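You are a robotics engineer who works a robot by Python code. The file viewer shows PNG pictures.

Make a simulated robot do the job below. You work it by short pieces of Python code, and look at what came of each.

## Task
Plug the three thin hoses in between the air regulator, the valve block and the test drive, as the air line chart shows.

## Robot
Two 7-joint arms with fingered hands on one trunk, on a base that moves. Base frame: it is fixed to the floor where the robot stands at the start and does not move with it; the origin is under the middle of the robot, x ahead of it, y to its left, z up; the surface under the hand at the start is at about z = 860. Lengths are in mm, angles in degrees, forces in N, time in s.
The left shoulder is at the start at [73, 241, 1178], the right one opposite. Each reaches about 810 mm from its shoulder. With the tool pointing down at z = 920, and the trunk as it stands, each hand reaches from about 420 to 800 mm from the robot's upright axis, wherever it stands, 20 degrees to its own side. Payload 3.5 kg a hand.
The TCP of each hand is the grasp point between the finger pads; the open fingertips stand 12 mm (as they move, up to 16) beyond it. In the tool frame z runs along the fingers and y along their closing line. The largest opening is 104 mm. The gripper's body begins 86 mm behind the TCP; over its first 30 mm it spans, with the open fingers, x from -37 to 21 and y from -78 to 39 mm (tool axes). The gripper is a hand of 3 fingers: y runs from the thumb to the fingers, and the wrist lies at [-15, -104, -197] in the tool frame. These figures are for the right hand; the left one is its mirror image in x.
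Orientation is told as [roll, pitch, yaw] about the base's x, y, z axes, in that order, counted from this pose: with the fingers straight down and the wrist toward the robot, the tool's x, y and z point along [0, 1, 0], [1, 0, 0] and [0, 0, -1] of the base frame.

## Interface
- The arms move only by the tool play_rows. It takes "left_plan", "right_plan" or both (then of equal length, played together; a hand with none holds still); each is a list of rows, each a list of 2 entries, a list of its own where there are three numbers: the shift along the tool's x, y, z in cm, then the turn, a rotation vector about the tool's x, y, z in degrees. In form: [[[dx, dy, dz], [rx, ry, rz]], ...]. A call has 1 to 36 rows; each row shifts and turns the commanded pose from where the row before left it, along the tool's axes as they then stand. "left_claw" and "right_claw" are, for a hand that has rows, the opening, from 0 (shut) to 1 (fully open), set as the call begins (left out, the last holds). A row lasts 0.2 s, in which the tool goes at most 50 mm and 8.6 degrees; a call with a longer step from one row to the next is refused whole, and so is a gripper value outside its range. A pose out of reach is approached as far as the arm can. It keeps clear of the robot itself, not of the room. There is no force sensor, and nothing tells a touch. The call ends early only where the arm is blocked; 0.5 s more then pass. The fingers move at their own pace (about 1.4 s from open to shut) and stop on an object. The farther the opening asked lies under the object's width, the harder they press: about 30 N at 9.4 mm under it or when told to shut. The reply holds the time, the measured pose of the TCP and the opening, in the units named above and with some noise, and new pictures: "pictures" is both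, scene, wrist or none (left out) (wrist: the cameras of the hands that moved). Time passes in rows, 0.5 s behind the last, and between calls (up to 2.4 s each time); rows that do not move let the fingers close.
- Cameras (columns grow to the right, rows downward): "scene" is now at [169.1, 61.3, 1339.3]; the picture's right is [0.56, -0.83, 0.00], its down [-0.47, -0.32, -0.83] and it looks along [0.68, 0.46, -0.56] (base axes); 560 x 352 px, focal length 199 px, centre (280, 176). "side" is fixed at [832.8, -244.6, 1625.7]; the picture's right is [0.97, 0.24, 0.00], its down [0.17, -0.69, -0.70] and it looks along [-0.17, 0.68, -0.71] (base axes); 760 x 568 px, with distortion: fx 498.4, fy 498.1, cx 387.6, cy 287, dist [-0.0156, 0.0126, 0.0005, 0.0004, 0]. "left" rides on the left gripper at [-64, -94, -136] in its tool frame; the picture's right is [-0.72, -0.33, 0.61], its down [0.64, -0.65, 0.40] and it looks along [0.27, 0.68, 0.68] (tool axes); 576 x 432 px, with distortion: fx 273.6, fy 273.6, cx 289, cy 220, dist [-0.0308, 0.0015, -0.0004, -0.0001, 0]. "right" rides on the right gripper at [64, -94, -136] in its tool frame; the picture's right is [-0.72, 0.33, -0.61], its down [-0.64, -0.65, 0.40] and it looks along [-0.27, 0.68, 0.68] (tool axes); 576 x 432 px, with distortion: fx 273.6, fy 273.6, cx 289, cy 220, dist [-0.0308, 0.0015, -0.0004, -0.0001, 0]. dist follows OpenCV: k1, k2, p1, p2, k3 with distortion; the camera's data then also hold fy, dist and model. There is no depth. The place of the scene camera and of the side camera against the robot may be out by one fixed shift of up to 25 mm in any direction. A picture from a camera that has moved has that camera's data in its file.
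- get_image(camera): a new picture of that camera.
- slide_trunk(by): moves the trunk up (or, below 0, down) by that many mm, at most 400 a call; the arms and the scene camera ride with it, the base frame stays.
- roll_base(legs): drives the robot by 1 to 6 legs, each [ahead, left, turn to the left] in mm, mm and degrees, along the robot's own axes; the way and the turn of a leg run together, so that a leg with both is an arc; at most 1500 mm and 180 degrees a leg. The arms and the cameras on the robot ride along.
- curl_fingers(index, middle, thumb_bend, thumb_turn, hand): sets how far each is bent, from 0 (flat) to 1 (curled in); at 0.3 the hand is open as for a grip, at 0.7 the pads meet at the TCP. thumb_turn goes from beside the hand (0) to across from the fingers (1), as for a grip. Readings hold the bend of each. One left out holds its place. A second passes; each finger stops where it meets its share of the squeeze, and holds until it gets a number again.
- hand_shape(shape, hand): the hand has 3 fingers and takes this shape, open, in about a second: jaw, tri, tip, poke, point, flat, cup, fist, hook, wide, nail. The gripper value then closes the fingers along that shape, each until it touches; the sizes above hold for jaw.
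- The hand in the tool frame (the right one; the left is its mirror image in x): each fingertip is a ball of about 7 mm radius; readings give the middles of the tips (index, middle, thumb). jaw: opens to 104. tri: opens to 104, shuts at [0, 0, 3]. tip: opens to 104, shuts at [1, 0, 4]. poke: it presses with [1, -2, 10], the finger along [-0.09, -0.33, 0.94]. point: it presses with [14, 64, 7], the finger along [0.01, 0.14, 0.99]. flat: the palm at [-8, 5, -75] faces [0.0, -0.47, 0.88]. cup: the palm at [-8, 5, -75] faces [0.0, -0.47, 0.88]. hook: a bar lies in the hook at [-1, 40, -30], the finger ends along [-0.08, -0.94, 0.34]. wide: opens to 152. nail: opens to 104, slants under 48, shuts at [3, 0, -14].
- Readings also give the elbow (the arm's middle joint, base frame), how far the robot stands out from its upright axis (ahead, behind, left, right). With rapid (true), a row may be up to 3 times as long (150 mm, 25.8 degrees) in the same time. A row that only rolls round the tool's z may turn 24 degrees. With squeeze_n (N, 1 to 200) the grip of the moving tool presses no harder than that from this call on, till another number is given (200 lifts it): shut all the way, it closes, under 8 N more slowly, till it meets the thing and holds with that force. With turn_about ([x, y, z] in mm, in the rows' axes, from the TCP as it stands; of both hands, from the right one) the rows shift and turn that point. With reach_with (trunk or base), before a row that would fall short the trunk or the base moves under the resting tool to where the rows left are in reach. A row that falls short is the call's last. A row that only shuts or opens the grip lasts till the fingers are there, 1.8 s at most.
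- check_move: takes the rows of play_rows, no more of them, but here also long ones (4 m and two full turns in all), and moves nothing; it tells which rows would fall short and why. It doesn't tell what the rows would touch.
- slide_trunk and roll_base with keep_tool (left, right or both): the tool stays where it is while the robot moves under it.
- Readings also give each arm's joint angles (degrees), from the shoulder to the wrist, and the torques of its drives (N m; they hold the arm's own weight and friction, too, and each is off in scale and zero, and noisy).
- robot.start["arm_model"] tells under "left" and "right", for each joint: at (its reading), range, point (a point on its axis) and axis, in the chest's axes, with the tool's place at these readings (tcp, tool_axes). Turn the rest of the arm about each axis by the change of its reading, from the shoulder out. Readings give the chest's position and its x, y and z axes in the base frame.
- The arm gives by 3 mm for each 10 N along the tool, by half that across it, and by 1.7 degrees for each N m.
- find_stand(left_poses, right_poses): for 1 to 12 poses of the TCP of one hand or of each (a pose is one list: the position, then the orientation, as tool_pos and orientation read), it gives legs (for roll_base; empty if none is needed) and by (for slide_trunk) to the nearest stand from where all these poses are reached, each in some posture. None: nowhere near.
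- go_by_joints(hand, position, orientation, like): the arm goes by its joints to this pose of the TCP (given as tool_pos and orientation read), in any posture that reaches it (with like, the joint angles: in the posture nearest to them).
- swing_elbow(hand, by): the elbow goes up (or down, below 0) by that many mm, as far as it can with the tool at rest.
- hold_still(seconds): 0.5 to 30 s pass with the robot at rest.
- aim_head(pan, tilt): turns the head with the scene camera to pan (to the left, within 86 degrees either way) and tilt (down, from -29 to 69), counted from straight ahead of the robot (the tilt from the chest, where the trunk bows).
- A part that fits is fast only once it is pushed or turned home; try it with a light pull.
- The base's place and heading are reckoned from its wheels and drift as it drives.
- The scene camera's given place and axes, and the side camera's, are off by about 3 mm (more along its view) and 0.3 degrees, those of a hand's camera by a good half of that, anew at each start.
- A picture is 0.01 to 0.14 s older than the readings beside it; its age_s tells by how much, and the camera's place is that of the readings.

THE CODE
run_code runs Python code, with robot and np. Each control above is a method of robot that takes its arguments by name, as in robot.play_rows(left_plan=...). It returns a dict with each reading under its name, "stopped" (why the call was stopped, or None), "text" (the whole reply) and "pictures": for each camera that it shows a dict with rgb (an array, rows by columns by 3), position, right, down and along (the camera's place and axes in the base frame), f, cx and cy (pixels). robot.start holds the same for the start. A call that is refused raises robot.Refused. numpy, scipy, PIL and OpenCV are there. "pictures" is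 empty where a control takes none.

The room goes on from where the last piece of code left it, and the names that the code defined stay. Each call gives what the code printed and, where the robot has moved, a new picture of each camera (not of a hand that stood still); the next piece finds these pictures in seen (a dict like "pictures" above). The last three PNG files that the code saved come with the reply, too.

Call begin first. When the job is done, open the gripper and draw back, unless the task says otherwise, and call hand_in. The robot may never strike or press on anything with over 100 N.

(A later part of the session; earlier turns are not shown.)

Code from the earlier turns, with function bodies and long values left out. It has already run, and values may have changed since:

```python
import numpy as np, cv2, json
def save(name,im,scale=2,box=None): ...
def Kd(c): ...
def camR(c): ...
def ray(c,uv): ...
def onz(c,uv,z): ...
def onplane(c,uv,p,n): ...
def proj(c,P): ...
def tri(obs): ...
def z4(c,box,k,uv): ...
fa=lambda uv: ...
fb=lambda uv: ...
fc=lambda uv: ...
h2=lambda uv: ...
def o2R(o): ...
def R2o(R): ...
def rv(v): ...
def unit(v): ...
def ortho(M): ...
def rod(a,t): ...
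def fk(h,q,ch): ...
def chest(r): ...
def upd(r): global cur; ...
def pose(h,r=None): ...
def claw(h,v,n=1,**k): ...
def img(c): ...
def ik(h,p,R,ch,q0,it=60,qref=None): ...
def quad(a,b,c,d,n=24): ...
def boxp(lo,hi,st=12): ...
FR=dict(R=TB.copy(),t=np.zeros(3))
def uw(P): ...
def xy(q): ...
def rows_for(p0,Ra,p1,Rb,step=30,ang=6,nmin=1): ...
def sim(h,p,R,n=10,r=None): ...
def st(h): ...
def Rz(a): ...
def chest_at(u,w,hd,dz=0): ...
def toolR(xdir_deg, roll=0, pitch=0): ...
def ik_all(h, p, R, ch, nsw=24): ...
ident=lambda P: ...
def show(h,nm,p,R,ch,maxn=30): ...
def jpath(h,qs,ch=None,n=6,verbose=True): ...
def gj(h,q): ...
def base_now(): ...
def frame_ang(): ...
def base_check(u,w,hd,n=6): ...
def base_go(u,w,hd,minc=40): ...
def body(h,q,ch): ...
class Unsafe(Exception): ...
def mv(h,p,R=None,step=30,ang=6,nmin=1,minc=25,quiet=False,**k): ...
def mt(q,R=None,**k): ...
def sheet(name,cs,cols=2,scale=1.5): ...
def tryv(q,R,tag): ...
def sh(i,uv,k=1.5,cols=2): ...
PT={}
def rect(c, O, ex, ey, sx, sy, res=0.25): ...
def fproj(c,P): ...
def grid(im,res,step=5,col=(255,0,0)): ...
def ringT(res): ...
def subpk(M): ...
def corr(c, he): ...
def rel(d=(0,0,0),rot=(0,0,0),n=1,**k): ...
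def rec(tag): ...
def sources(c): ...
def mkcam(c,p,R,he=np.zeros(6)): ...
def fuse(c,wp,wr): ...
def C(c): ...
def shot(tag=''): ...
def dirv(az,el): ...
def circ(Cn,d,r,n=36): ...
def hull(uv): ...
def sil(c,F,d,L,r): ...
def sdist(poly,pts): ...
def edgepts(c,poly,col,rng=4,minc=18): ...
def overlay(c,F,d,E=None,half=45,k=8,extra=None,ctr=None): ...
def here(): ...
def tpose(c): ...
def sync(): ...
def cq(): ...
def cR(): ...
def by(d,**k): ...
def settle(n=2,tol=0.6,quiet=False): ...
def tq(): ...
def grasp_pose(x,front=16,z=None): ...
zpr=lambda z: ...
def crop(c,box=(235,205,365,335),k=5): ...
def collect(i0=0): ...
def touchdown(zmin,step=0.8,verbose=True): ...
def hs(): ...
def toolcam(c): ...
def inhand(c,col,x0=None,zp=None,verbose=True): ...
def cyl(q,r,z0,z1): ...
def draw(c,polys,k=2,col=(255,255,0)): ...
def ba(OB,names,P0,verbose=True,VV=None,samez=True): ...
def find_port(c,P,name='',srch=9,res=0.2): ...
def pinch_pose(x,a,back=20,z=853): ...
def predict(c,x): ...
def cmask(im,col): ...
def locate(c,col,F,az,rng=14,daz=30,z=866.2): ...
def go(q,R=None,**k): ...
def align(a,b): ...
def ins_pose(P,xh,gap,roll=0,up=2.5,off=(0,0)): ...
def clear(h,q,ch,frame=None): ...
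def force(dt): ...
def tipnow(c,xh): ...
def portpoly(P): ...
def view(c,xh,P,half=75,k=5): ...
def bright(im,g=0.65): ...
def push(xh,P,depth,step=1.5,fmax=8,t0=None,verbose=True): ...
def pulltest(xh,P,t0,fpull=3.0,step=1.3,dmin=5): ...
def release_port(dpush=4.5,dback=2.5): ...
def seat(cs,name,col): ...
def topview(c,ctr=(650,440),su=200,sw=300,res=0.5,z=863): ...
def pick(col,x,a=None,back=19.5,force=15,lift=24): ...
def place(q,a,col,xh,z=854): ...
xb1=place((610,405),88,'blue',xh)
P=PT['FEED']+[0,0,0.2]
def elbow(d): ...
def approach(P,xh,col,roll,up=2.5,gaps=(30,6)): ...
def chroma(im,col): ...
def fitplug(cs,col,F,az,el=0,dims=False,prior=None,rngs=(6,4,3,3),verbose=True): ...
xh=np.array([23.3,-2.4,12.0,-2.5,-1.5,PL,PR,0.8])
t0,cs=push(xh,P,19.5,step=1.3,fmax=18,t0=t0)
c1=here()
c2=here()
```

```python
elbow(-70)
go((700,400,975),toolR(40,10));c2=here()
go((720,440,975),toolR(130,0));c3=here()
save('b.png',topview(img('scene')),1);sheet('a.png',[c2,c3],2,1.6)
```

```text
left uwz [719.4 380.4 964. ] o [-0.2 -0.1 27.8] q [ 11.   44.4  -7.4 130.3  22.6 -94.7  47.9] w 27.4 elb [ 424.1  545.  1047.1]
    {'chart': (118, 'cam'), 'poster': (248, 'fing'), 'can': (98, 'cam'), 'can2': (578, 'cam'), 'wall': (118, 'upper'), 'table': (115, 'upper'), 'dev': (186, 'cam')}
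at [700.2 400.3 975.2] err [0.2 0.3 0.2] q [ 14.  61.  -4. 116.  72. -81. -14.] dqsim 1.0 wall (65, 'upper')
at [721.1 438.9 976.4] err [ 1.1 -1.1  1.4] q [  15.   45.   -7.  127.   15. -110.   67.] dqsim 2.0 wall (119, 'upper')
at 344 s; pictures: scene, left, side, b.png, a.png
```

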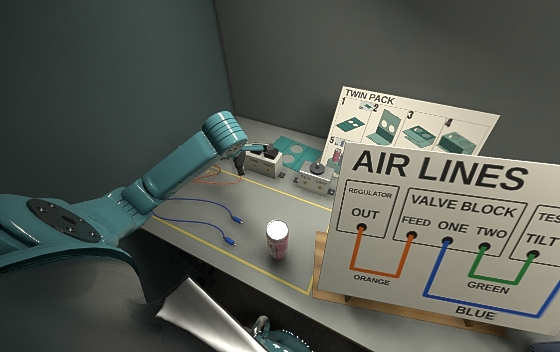

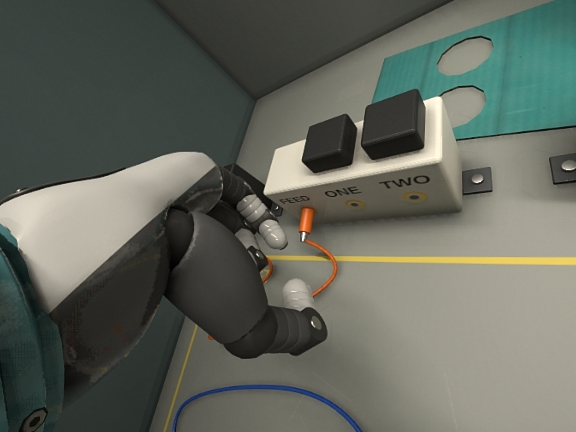

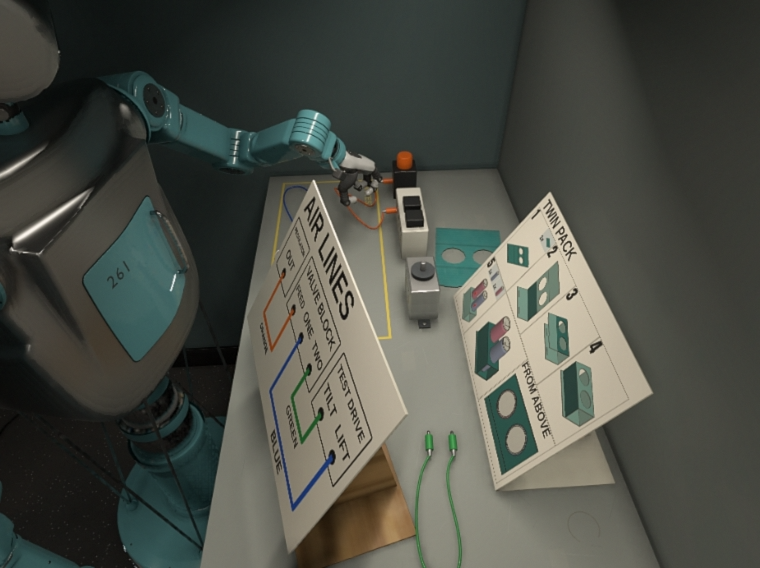

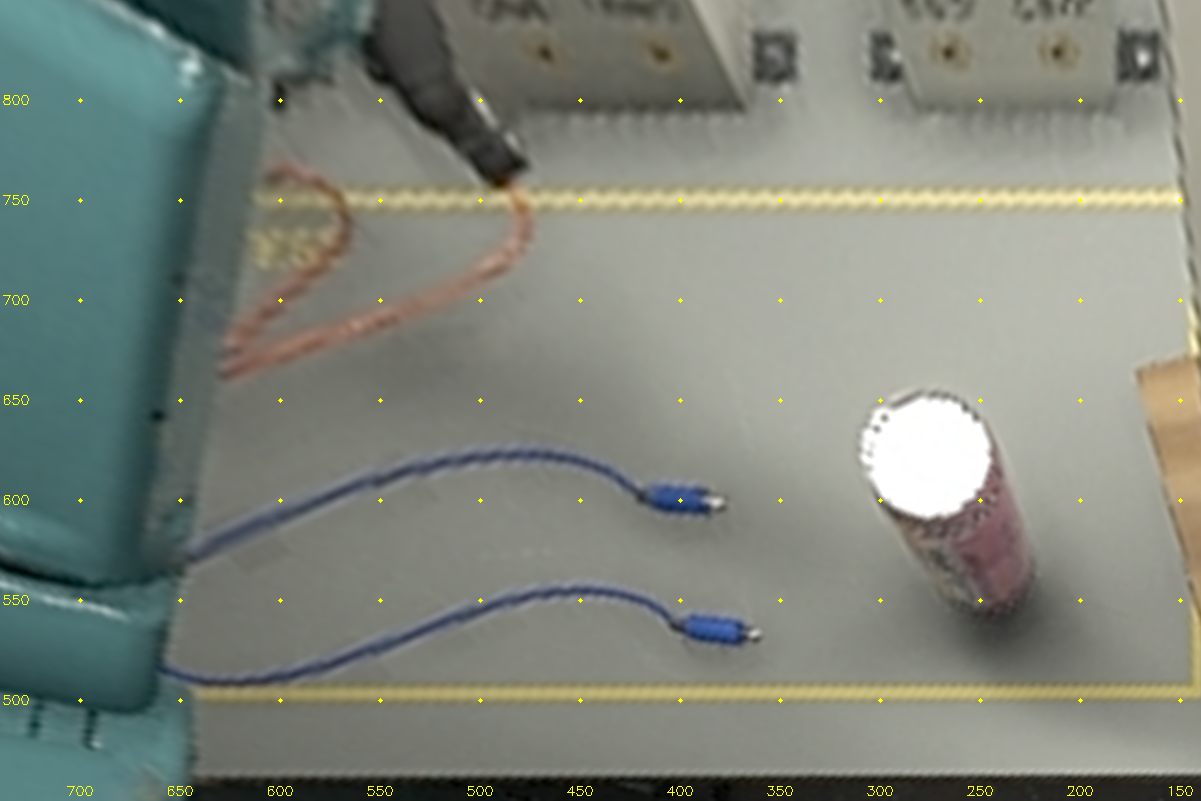

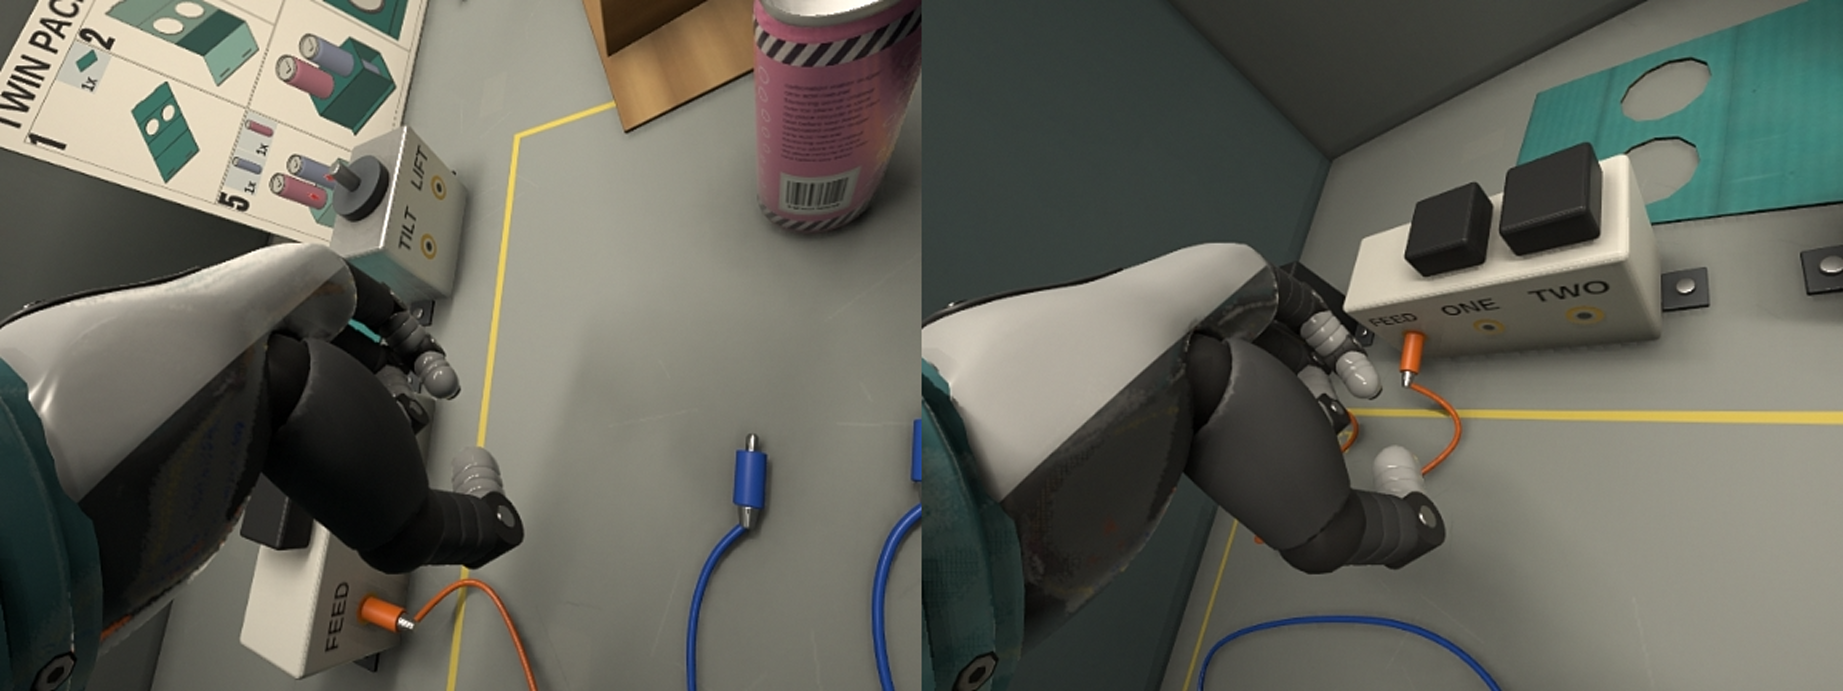

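```python
claw('left',0.21)
xb1,im=locate(c2,'blue',xb1[:3],xb1[3])
go((670,415,950),toolR(95))
q,R=pinch_pose(xb1,xb1[3]+180,19.5,905);go(q,R);c=here();xb1,im=locate(c,'blue',xb1[:3],xb1[3])
xh=pick('blue',xb1,back=19.5,force=20)
```

```text
blue score 0.94 front [607.4 388.2 866.3] az -94.1 n 103
at [669.6 415.  952.1] err [-0.4 -0.   2.1] q [-12.  53.   7. 138.  29. -83.  47.] dqsim 1.0 wall (69, 'upper')
at [610.8 411.2 905.5] err [0.8 0.6 0.5] q [-34.  50.  14. 142.  24. -67.  40.] dqsim 1.0 wall (65, 'upper')
blue score 0.8 front [608.3 387.8 866.2] az -94.3 n 104
at [610.6 411.  870.2] err [-0.5  0.8  2.2] q [-32.  47.   8. 136.  19. -62.  38.] dqsim 1.0 table (58, 'hand')
settled, left [-0.2 -0.3 -0.4] [-0.2 -0.2  0. ]
blue score 0.73 front [608.2 387.7 866.3] az -94.9 n 95
at [610.4 411.  857.3] err [-0.5  0.9 -0.2] q [-32.  46.   7. 134.  18. -60.  38.] dqsim 1.0 table (46, 'hand')
down at [611.  410.1 852.7] [611.2 410.7 853. ]
w 8.0 [[-3.0, 9.9, -13.5], [7.5, -4.6, -53.5], [-3.5, -13.3, -16.6]] [0.75, 0.97, 0.5, 1.0]
w 7.1 [[-3.0, 9.3, -14.2], [7.9, -3.4, -57.9], [-3.5, -12.1, -15.5]] [0.75, 1.0, 0.5, 1.0]
in hand: front [23.3 -1.5 13.2] az,el [-0.6 -0.7] tip [33.5 -1.6 13.1] fingers mid [ 3.2 -1.4 14.8] n 99
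at [610.9 410.7 876.8] err [-0.1  0.6  0.1] q [-33.  47.  10. 137.  20. -63.  38.] dqsim 1.0 can (64, 'cam')
w 7.1 [[-3.0, 9.3, -14.2], [8.0, -2.5, -59.5], [-3.5, -12.1, -15.5]] [0.75, 1.0, 0.5, 1.0]
in hand: front [23.3 -1.5 13.2] az,el [-0.8 -0.6] tip [33.5 -1.7 13.1] fingers mid [ 3.2 -1.4 14.8] n 99
at 357 s; pictures: scene, left, side, a.png
```

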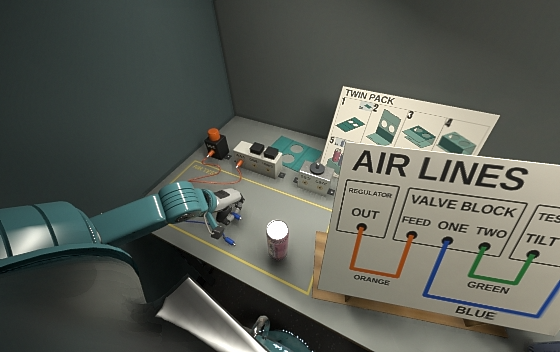

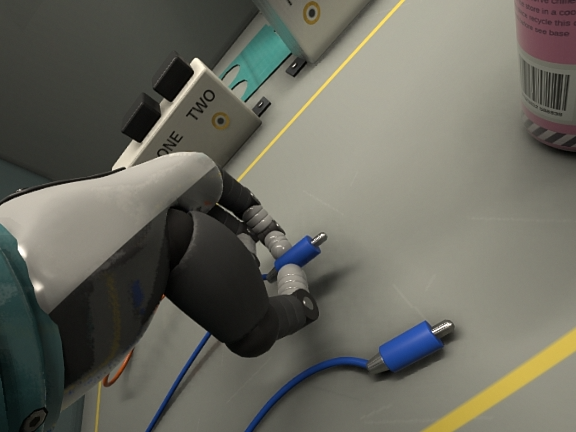

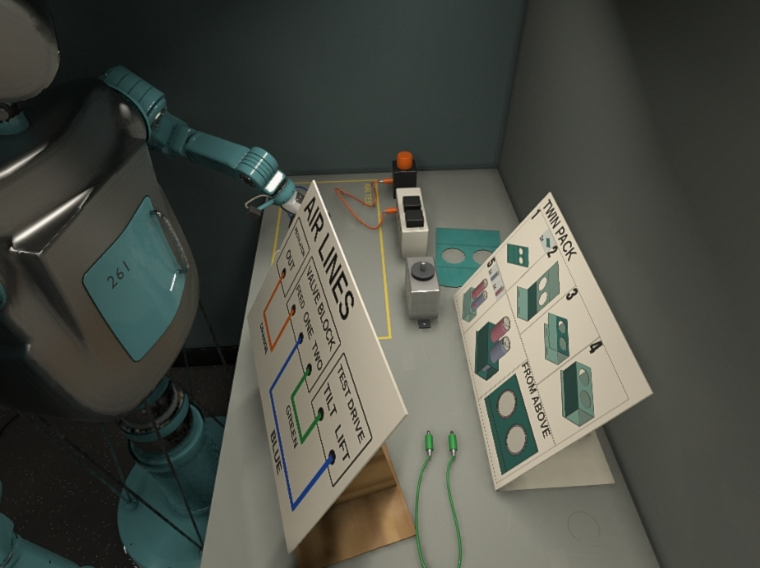

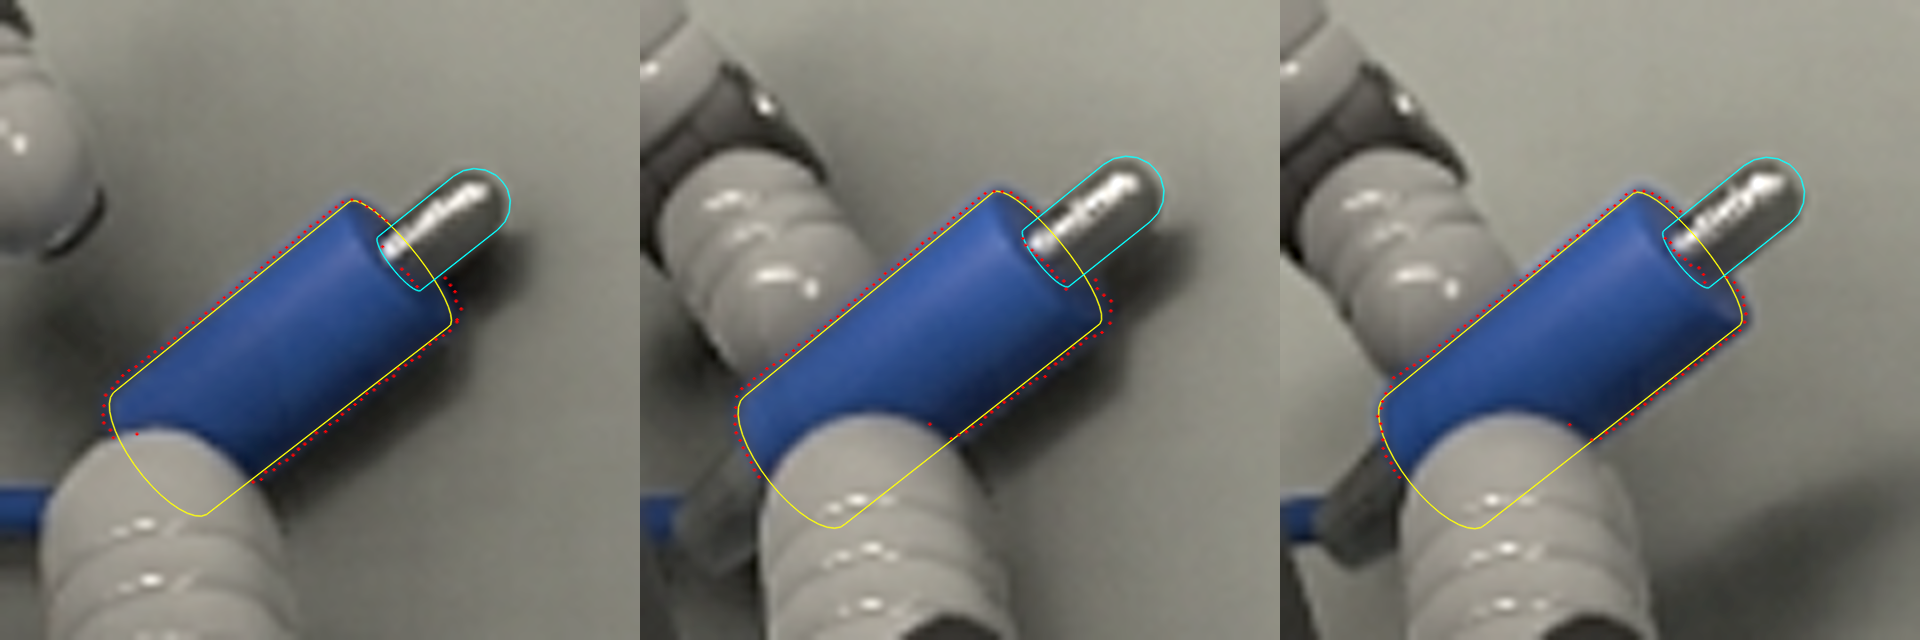

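```python
go((680,420,915),toolR(105),step=15)
go((730,440,905),toolR(135,6),step=15);c=here()
for k in('ONE','TWO'):
    f=find_port(c,PT[k],k)
    if f: print(k,f[3]-PT[k],f[1])
xh,im=inhand(c,'blue',xh)
elbow(75)
P=PT['ONE']+[0,0,0.2]
q,R=ins_pose(P,xh,30,roll=12);print(sim('left',xy(q),FR['R']@R))
xh=approach(P,xh,'blue',12,gaps=(28,5))
```

```text
at [680.3 419.1 914.1] err [ 0.3 -0.9 -0.9] q [ -8.  44.   2. 132.  17. -85.  49.] dqsim 1.0 can (61, 'cam')
at [728.9 440.5 904.8] err [-1.1  0.5 -0.2] q [  12.   34.   -4.  115.    8. -104.   64.] dqsim 0.0 table (85, 'upper')
ONE [ 0.  -0.4  0.1] 0.89311856
TWO [ 0.  -0.3  0.2] 0.93540806
in hand: front [23.3 -1.6 13.2] az,el [-0.7 -0.1] tip [33.5 -1.7 13.2] fingers mid [ 3.2 -1.4 14.8] n 99
left uwz [728.8 440.8 904.5] o [ 0.5  5.9 62.4] q [ 19.4  54.7 -24.9 115.7  24.7 -97.7  85.7] w 6.6 elb [ 449.6  572.2 1087.4]
    {'chart': (183, 'fore'), 'poster': (249, 'cam'), 'can': (126, 'cam'), 'can2': (614, 'cam'), 'wall': (90, 'upper'), 'table': (95, 'hand'), 'dev': (101, 'cam')}
(array([  26.1,   39.4,  -18.8,   99.1,   19.8, -114.9,  114. ]), np.float64(0.0), {'chart': (181, 'fore'), 'poster': (202, 'cam'), 'can': (134, 'cam'), 'can2': (618, 'cam'), 'wall': (96, 'upper'), 'table': (76, 'hand'), 'dev': (41, 'cam')})
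at [747.9 447.9 885.7] err [-0.7 -0.3  0.8] q [  26.   39.  -19.   98.   19. -115.  114.] dqsim 0.0 dev (42, 'cam')
settled, left [ 1.2 -0.8  1.1] [-0.3 -0.2  0.3]
in hand: front [24.2 -2.2 12.6] az,el [-1.8 -0.3] tip [34.4 -2.5 12.6] fingers mid [ 3.4 -1.5 14.8] n 95
tip-port [-28.3   0.   -1.7] [-0.9  2.3]
at [771.1 449.  883.7] err [ 0.5  0.6 -1.7] q [  31.   37.  -20.   91.   18. -113.  112.] dqsim 0.0 dev (40, 'cam')
settled, left [-0.1 -0.3  0.1] [-0.1 -0.1 -0. ]
in hand: front [23.1 -1.9 12.1] az,el [-1.2 -1.4] tip [33.3 -2.1 11.9] fingers mid [ 3.4 -1.5 14.8] n 101
tip-port [-4.8  0.3 -0.2] [-0.   2.4]
at 367 s; pictures: scene, left, side, a.png
```

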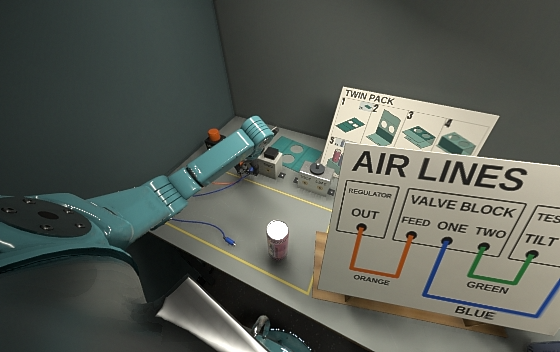

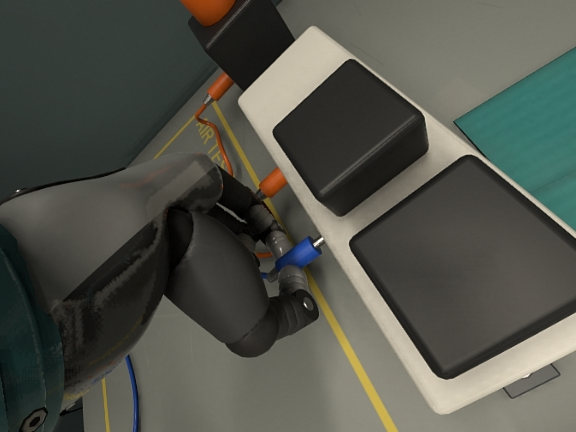

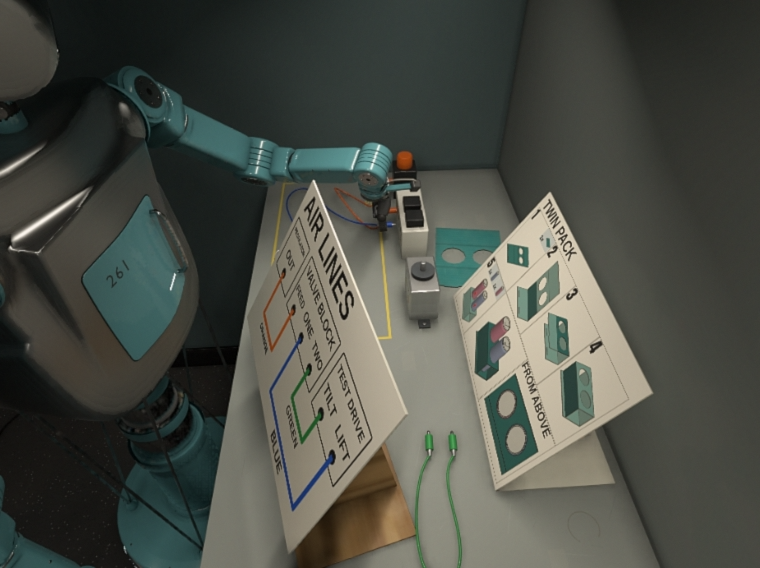

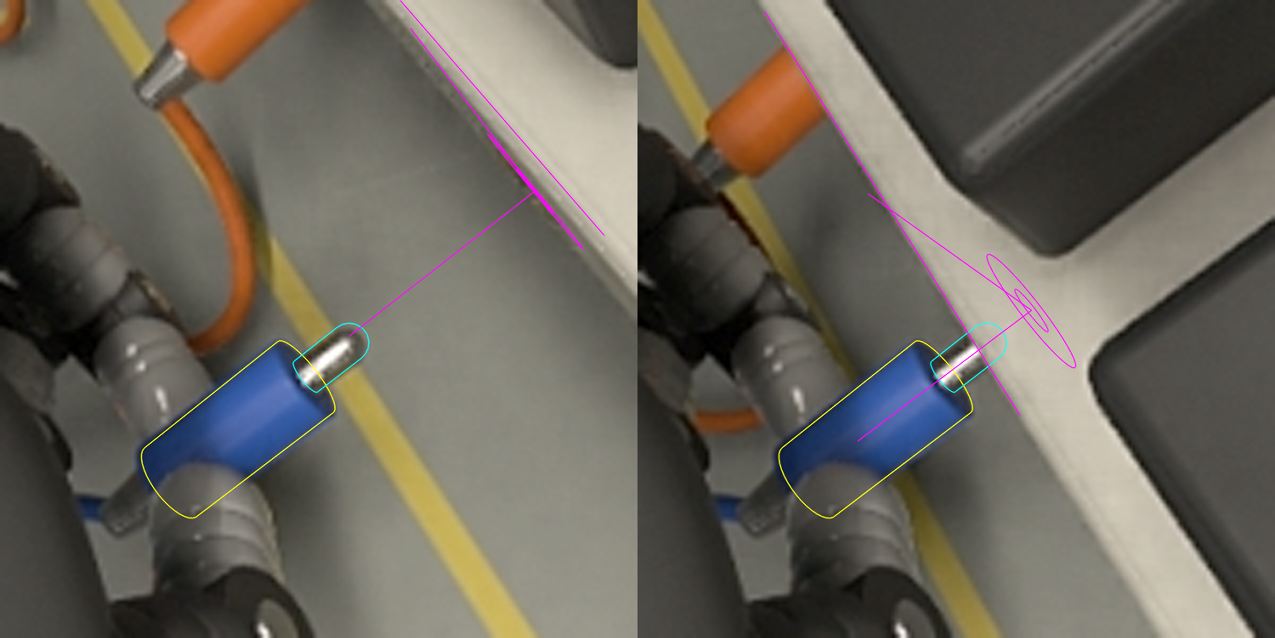

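```python
def plug_in(xh,P):
    claw('left',0.0,n=2,squeeze_n=25)
    t0,cs=push(xh,P,7,fmax=7)
    d=tipnow(cs[-1],xh)[0][0]-P[0];F=force(tq()-t0)
    if d<3.2 or F[0]>7:
        print('NOT ENTERING');sheet('a.png',[bright(crop(c,(255,215,345,305),5)) for c in cs[-8:]],4,1);return t0,False
    t0,cs2=push(xh,P,19.5,step=1.3,fmax=17.5,t0=t0)
    sheet('a.png',[bright(crop(c,(255,215,345,305),5)) for c in (cs+cs2)[::-2][:8][::-1]],4,1);return t0,True
xh[0]=23.4
t0,ok=plug_in(xh,P)
```

```text
cmd -4.3 tip [-4.  -0.2 -0.7] F [0. 0. 0.] dt [0. 0. 0. 0.] idx [ -3.6   8.5 -13.9] th [ -4.2 -12.8 -15.9]
cmd -2.8 tip [-2.6 -0.1  0.9] F [-0.5 -0.1  0.3] dt [-0.03  0.06 -0.1   0.  ] idx [ -3.6   8.5 -13.9] th [ -4.2 -12.8 -15.9]
cmd -1.3 tip [-2.   0.3  1. ] F [-0.1 -0.5  0.5] dt [ 0.12  0.07  0.03 -0.02] idx [ -3.6   8.5 -13.9] th [ -4.2 -12.8 -15.9]
cmd 0.2 tip [-0.3  1.4  0.7] F [ 0.  -0.3  0.1] dt [-0.03  0.06  0.02  0.  ] idx [ -3.6   8.5 -13.9] th [ -4.2 -12.8 -15.9]
cmd 1.7 tip [1.5 0.5 1.1] F [ 0.6  0.3 -0. ] dt [-0.01 -0.08  0.09  0.06] idx [ -3.6   8.5 -13.9] th [ -4.2 -12.8 -15.9]
cmd 3.2 tip [ 1.8 -0.   0.4] F [ 2.   1.1 -0.6] dt [-0.33 -0.26  0.32  0.07] idx [ -3.6   8.5 -13.9] th [ -2.5 -11.9 -15.8]
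cmd 4.7 tip [ 2.1 -0.3  0.3] F [ 3.7  0.9 -0.1] dt [ 0.02 -0.38  0.64  0.21] idx [ -3.6   8.5 -13.9] th [ -2.5 -11.9 -15.8]
cmd 6.2 tip [ 3.6 -0.1 -0.3] F [ 5.4  0.9 -0.3] dt [ 0.14 -0.5   1.    0.19] idx [ -3.6   8.5 -13.9] th [ -2.5 -11.9 -15.8]
cmd 7.0 tip [ 3.9  0.2 -0.5] F [ 6.2  0.2 -0.3] dt [ 0.3  -0.44  1.2   0.2 ] idx [ -3.6   8.5 -13.9] th [ -2.5 -11.9 -15.8]
cmd 7.0 tip [ 3.9  0.2 -0.5] F [ 6.2  0.2 -0.3] dt [ 0.3  -0.44  1.2   0.2 ] idx [ -3.6   8.5 -13.9] th [ -2.5 -11.9 -15.8]
cmd 8.3 tip [ 4.5  0.9 -0.5] F [ 7.3  0.3 -0.5] dt [ 0.4  -0.53  1.43  0.2 ] idx [ -3.6   8.5 -13.9] th [ -1.5 -12.2 -15.8]
cmd 9.6 tip [ 5.9  0.4 -0.7] F [ 8.4 -0.1 -0.8] dt [ 0.5  -0.51  1.67  0.23] idx [ -3.6   8.5 -13.9] th [ -1.5 -12.2 -15.8]
cmd 10.9 tip [ 6.5  0.1 -1.2] F [10.  -0.4 -0.3] dt [ 0.97 -0.58  2.01  0.3 ] idx [ -3.6   8.5 -13.9] th [ -1.5 -12.2 -15.8]
cmd 12.2 tip [ 6.7  0.5 -1.3] F [11.  -0.4 -1. ] dt [ 0.8  -0.62  2.2   0.28] idx [ -3.6   8.5 -13.9] th [ -1.5 -12.2 -15.8]
cmd 13.5 tip [ 7.4  0.2 -1.7] F [13.1 -0.7 -1.4] dt [ 0.87 -0.64  2.62  0.39] idx [ -3.6   8.5 -13.9] th [ -1.3 -11.7 -16.2]
cmd 14.8 tip [ 8.1  1.5 -1.4] F [15.9 -0.7 -1.1] dt [ 1.28 -0.89  3.22  0.39] idx [ -3.6   8.5 -13.9] th [ -1.3 -11.7 -16.2]
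cmd 16.1 tip [ 9.   0.4 -1.9] F [17.9 -1.8 -1.8] dt [ 1.59 -0.79  3.68  0.44] idx [ -3.6   8.5 -13.9] th [ -1.3 -11.7 -16.2]
at 374 s; pictures: scene, left, side, a.png
```

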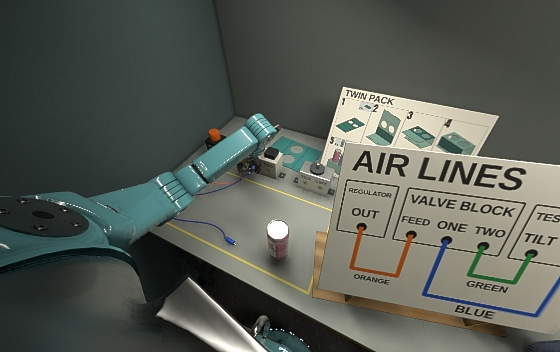

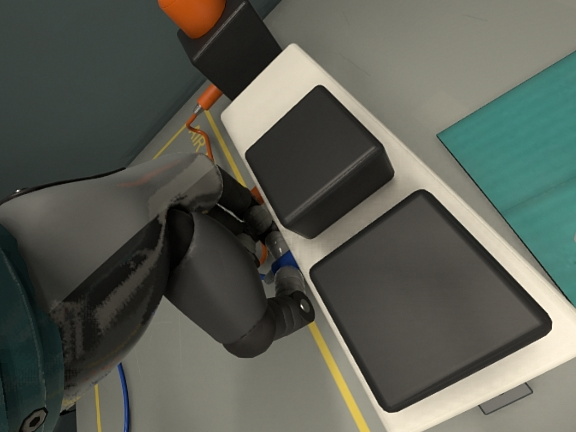

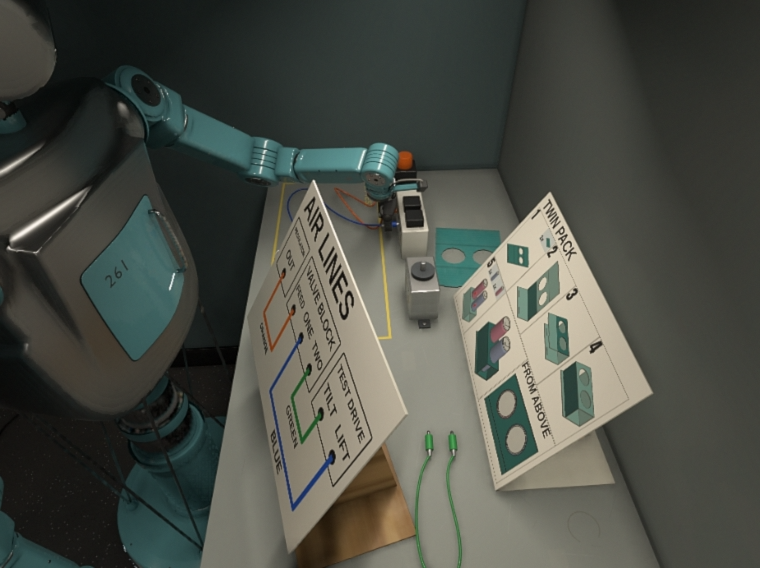

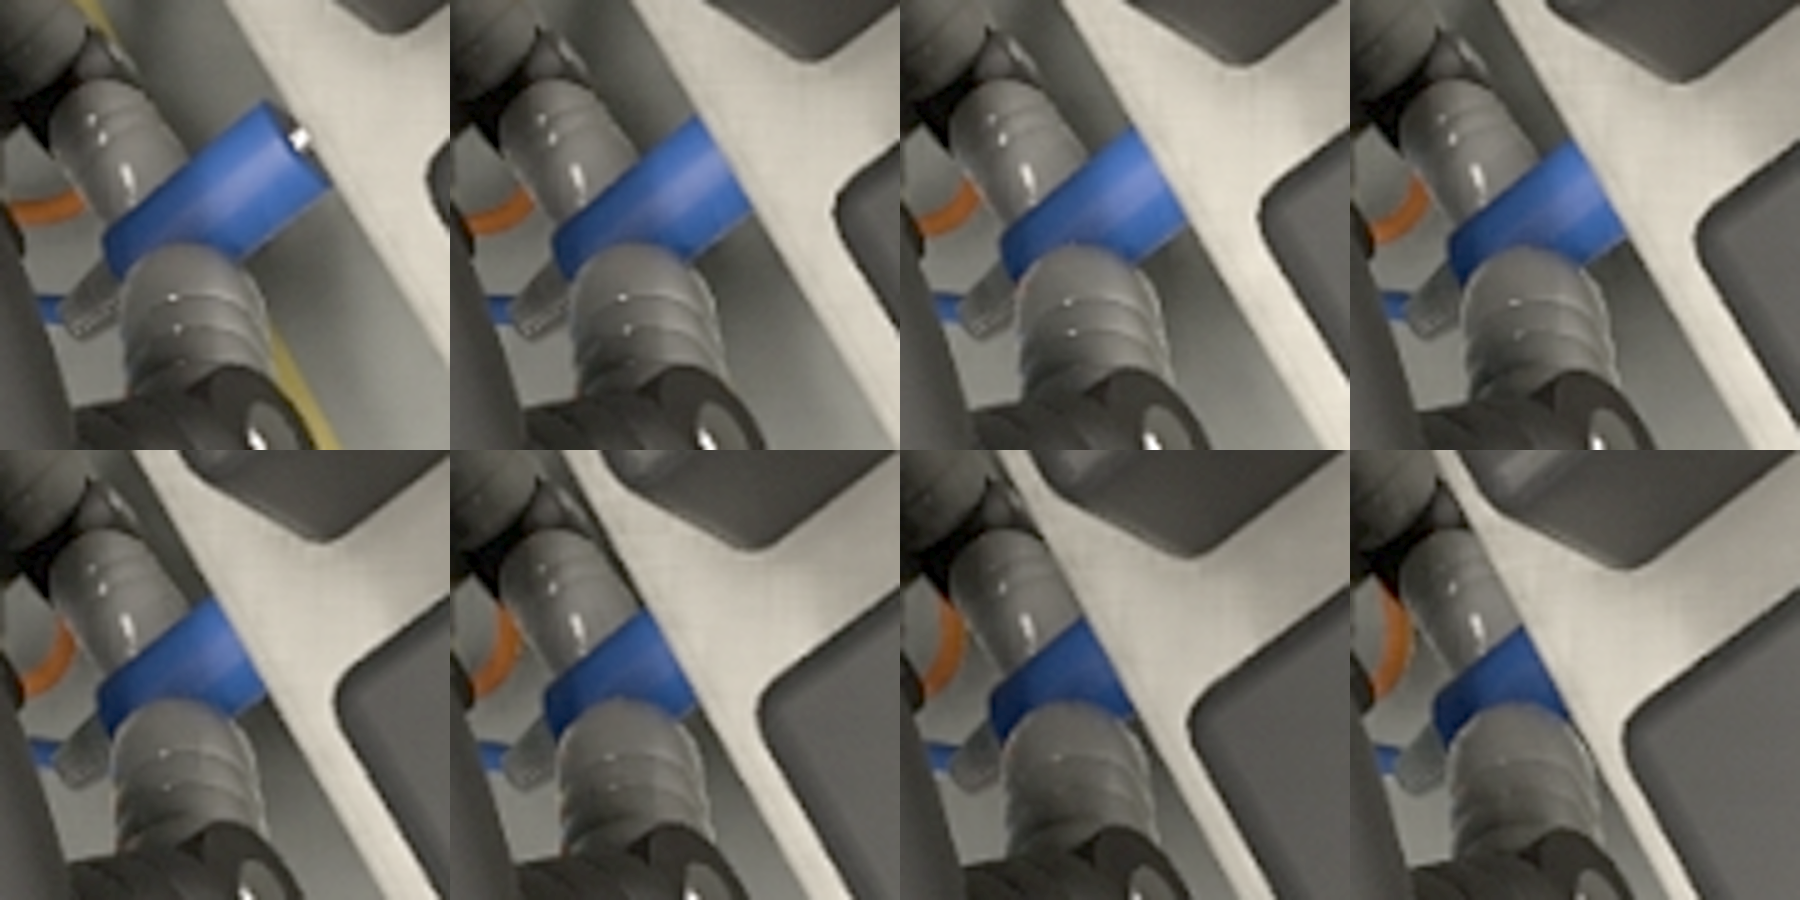

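```python
by((0,0.5,1.2),quiet=True)
t0,cs=push(xh,P,21.5,step=1.2,fmax=22,t0=t0)
sheet('a.png',[bright(crop(c,(255,215,345,305),5)) for c in cs[-8:]],4,1)
```

```text
cmd 16.1 tip [ 9.1  1.1 -1.7] F [16.9 -1.3  0.4] dt [ 1.8  -0.89  3.45  0.45] idx [ -3.6   8.5 -13.9] th [ -1.3 -11.7 -16.2]
cmd 17.3 tip [10.8  1.6 -1.1] F [18.3 -1.1 -1. ] dt [ 1.44 -0.96  3.71  0.47] idx [ -3.6   8.5 -13.9] th [  1.4 -10.2 -16.4]
cmd 18.5 tip [11.4  1.7 -0.6] F [19.7 -1.5 -0.8] dt [ 1.85 -1.    4.03  0.46] idx [ -3.6   8.5 -13.9] th [  1.4 -10.2 -16.4]
FAR OFF [-8.6 -1.  -1.5] clock: 376.4
left_tool_pos: [613.3, 668.7, 885.1]
left_orientation: [-2.1, 12.2, 109.3]
left_gripper_width: 6.0
left_shape: nail
left_bend: [0.75, 1.0, 0.5, 1.0]
left_fingertips: [[-2.3, 9.3, -12.4], [8.0, -2.5, -59.5], [1.4, -10.2, -16.4]]
left_joint angles: [34.9, 35.5, -21.2, 85.6, 17.2, -111.7, 
cmd 19.7 tip [11.8  1.9 -0.5] F [21.  -1.5 -0.8] dt [ 2.01 -1.11  4.29  0.47] idx [ -2.3   9.3 -12.4] th [  1.4 -10.2 -16.4]
FAR OFF [-8.1 -2.8 -1.9] clock: 376.9
left_tool_pos: [615.0, 667.3, 884.7]
left_orientation: [-2.1, 12.2, 109.3]
left_gripper_width: 6.0
left_shape: nail
left_bend: [0.75, 1.0, 0.5, 1.0]
left_fingertips: [[-2.3, 9.3, -12.4], [8.0, -2.5, -59.5], [2.2, -11.2, -16.2]]
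left_joint angles: [35.1, 35.4, -21.3, 85.2, 17.1, -111.4, 
cmd 20.9 tip [13.2  1.2 -1. ] F [22.1 -0.7 -2.5] dt [ 1.55 -1.19  4.44  0.53] idx [ -2.3   9.3 -12.4] th [  2.2 -11.2 -16.2]
at 377 s; pictures: scene, left, side, a.png
```

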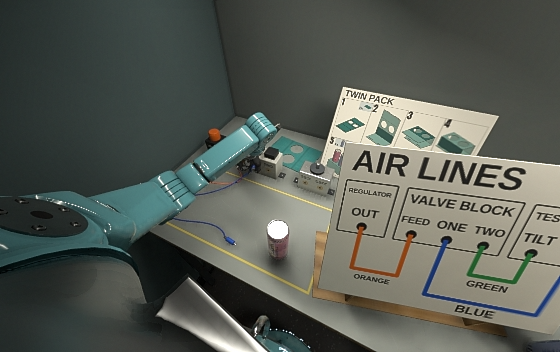

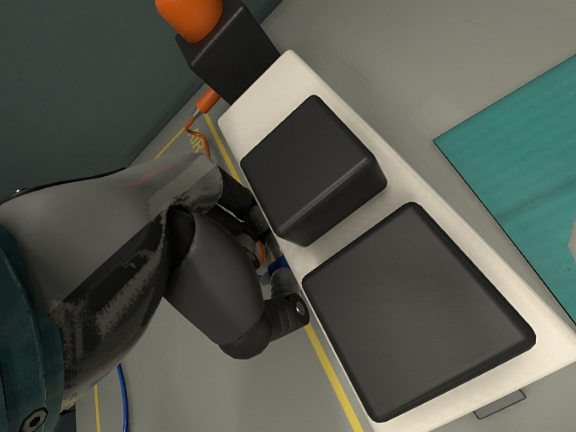

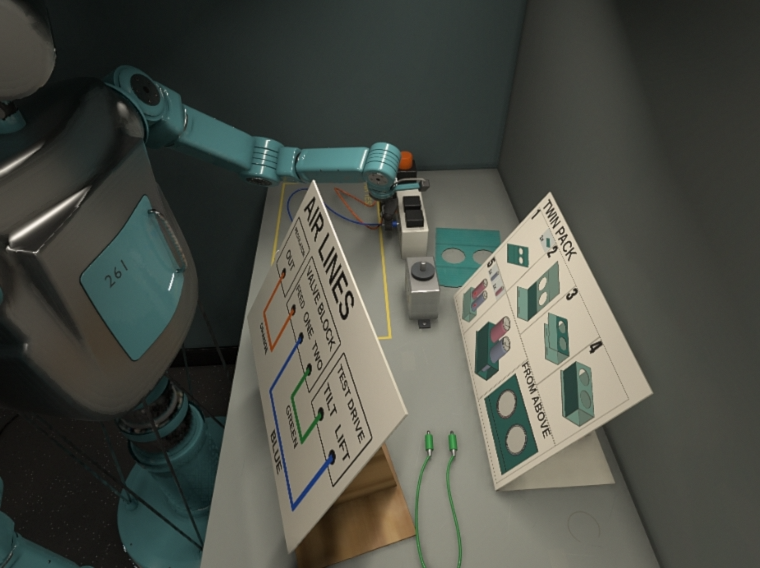

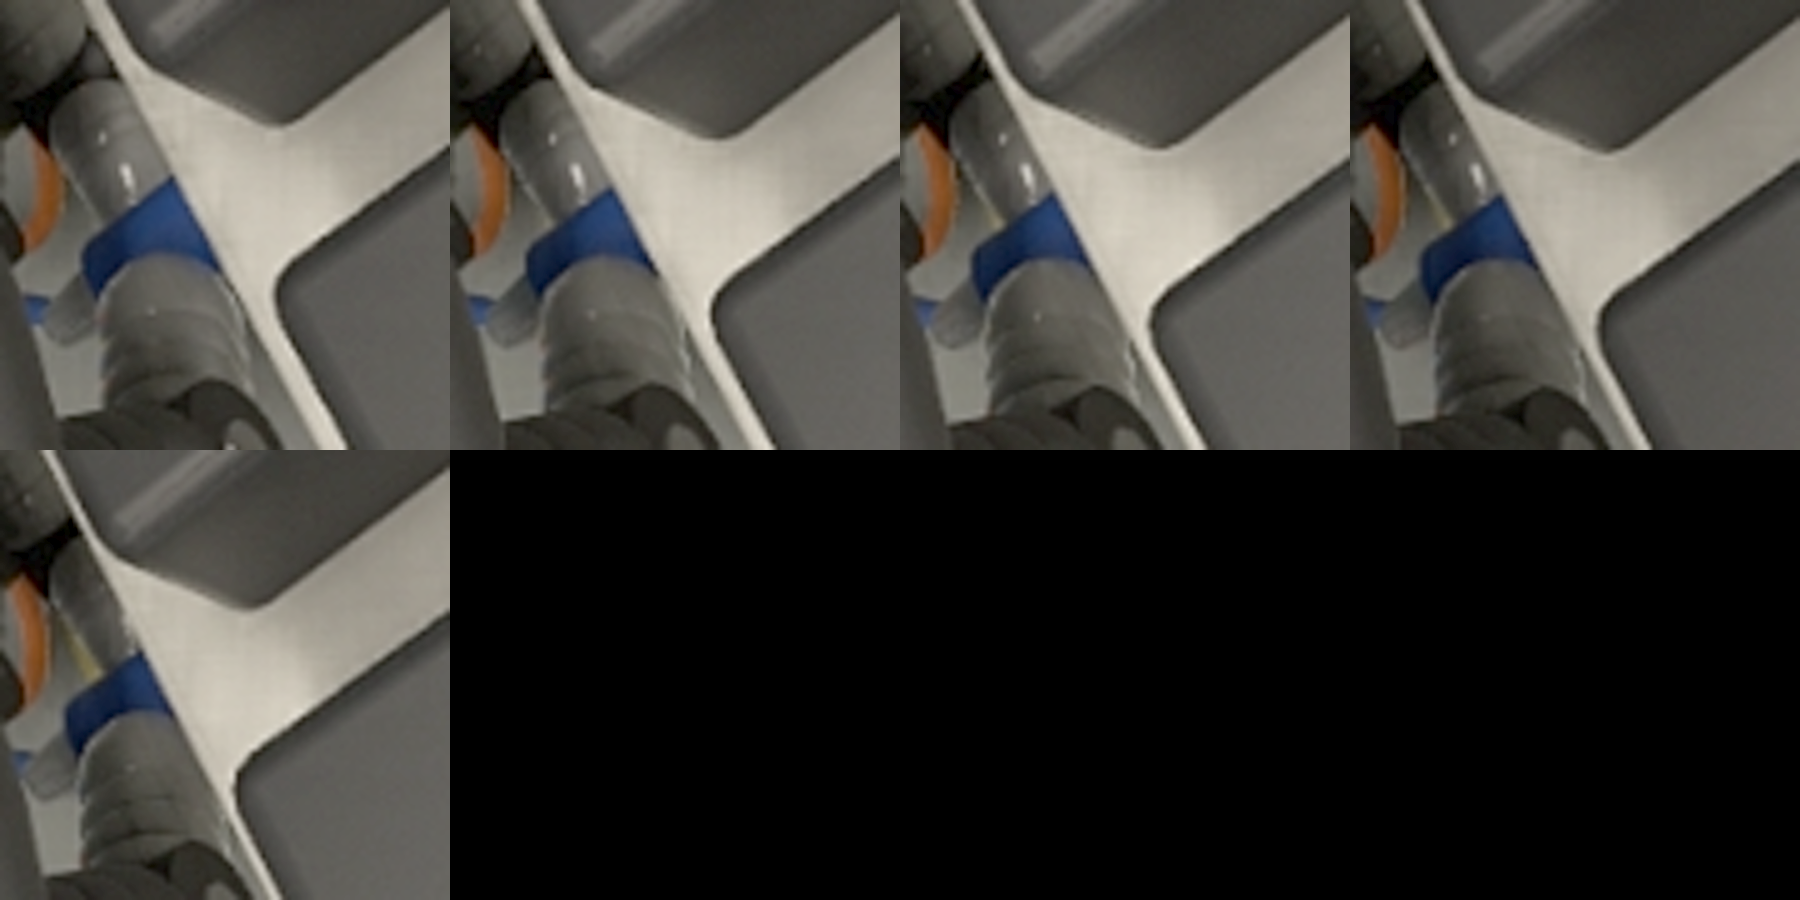

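```python
for i in range(8):
    by((-1.5,0,0),quiet=True);c=here();F=force(tq()-t0);print(tipnow(c,xh)[0]-P,F,c['tips'][0],c['tips'][2])
    if F[0]<2: break
ca=c
save('a.png',bright(crop(ca,(235,215,345,325),6)),1)
```

```text
[13.4  1.2 -0.7] [19.  -2.1 -0.9] [ -2.3   9.3 -12.4] [  2.2 -11.2 -16.2]
[12.7  1.3 -0.6] [15.7 -2.3  0.3] [ -2.3   9.3 -12.4] [  2.2 -11.2 -16.2]
[11.7  1.3 -0.6] [13.  -1.6 -0.8] [ -2.3   9.3 -12.4] [  2.2 -11.2 -16.2]
[11.6  2.   0. ] [10.9 -1.1 -1.7] [ -2.3   9.3 -12.4] [  0.9 -11.2 -16.8]
[11.2  1.7 -0. ] [ 7.4 -1.9 -0. ] [ -2.3   9.3 -12.4] [  0.9 -11.2 -16.8]
[10.7  1.4  0.7] [ 2.7 -1.5  0.8] [ -2.3   9.3 -12.4] [ -0.5 -11.1 -15.7]
[10.3  1.1  0.5] [ 1.3 -1.7  1.1] [ -2.3   9.3 -12.4] [ -0.5 -11.1 -15.7]
at 379 s; pictures: scene, side, a.png
```

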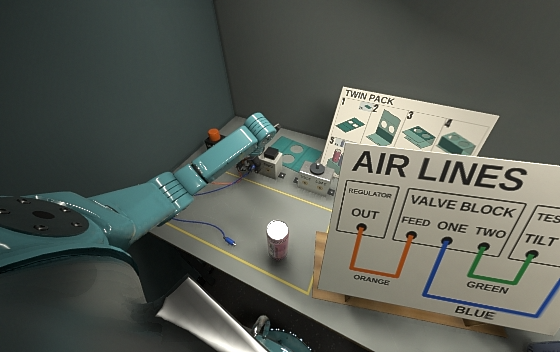

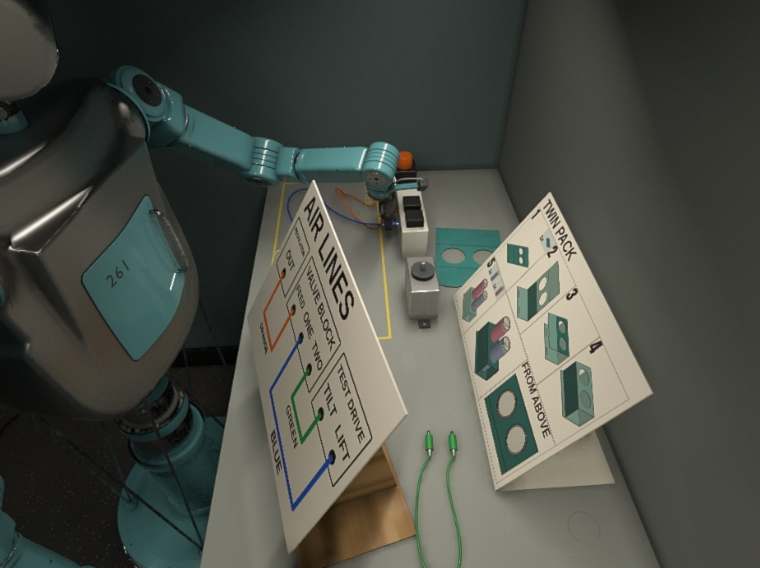

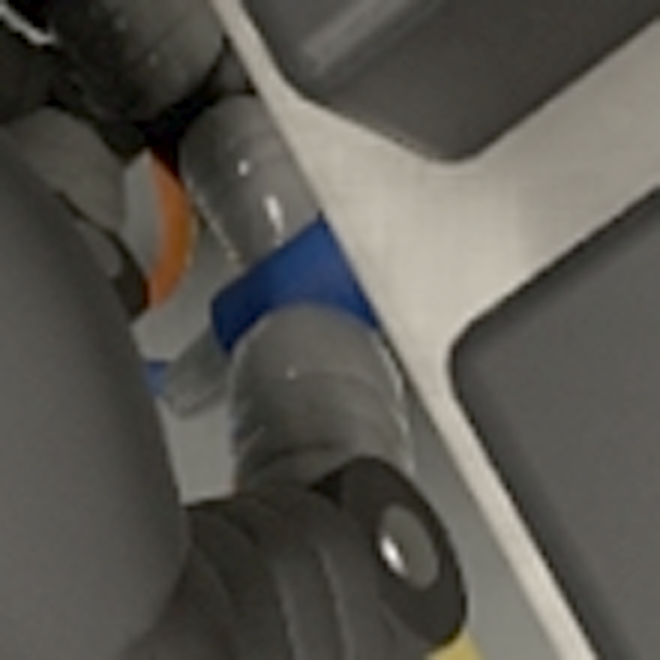

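```python
claw('left',0.26);hs();cb=here()
by((-5,0,8),step=5,quiet=True);by((-12,0,30),step=10,quiet=True)
go((735,430,930),toolR(140,5));c1=here()
go((745,470,935),toolR(125,5));c2=here()
def seat(cs,name,col,back=0):
    P=PT[name];x,E=fitplug(cs,col,P+[-back,0,0],0,0,prior=lambda x:np.array([(x[1]-P[1])/1.0,(x[2]-P[2])/0.3,x[3]/3,x[4]/1.5]),rngs=(4,3,2),verbose=False)
    print(name,col,'front-port',x[:3]-P,'az,el',x[3:5],[len(e) for e in E])
    return [bright(overlay(c,P+[0,0,0],np.array([1,0,0.]),None,40,8)) for c in cs]
sheet('a.png',seat([c1,c2],'ONE','blue',3)+seat([c2],'FEED','orange'),3,1)
```

```text
w 27.0 [[-1.8, 20.2, -14.2], [8.4, -4.3, -49.9], [-1.0, -22.2, -14.9]] [0.71, 0.95, 0.5, 1.0]
at [734.8 430.6 928. ] err [-0.2  0.6 -2. ] q [  35.   60.  -42.  116.   32. -101.   99.] dqsim 3.0 wall (82, 'upper')
at [745.8 470.1 933.1] err [ 0.8  0.1 -1.9] q [ 31.  71. -39. 114.  38. -82.  84.] dqsim 1.0 wall (50, 'upper')
ONE blue front-port [-3.7 -0.4 -0.2] az,el [-3.1  5.6] [94, 101]
FEED orange front-port [ 0.7 -0.3  0.1] az,el [-1.3  0. ] [83]
at 386 s; pictures: scene, left, side, a.png
```

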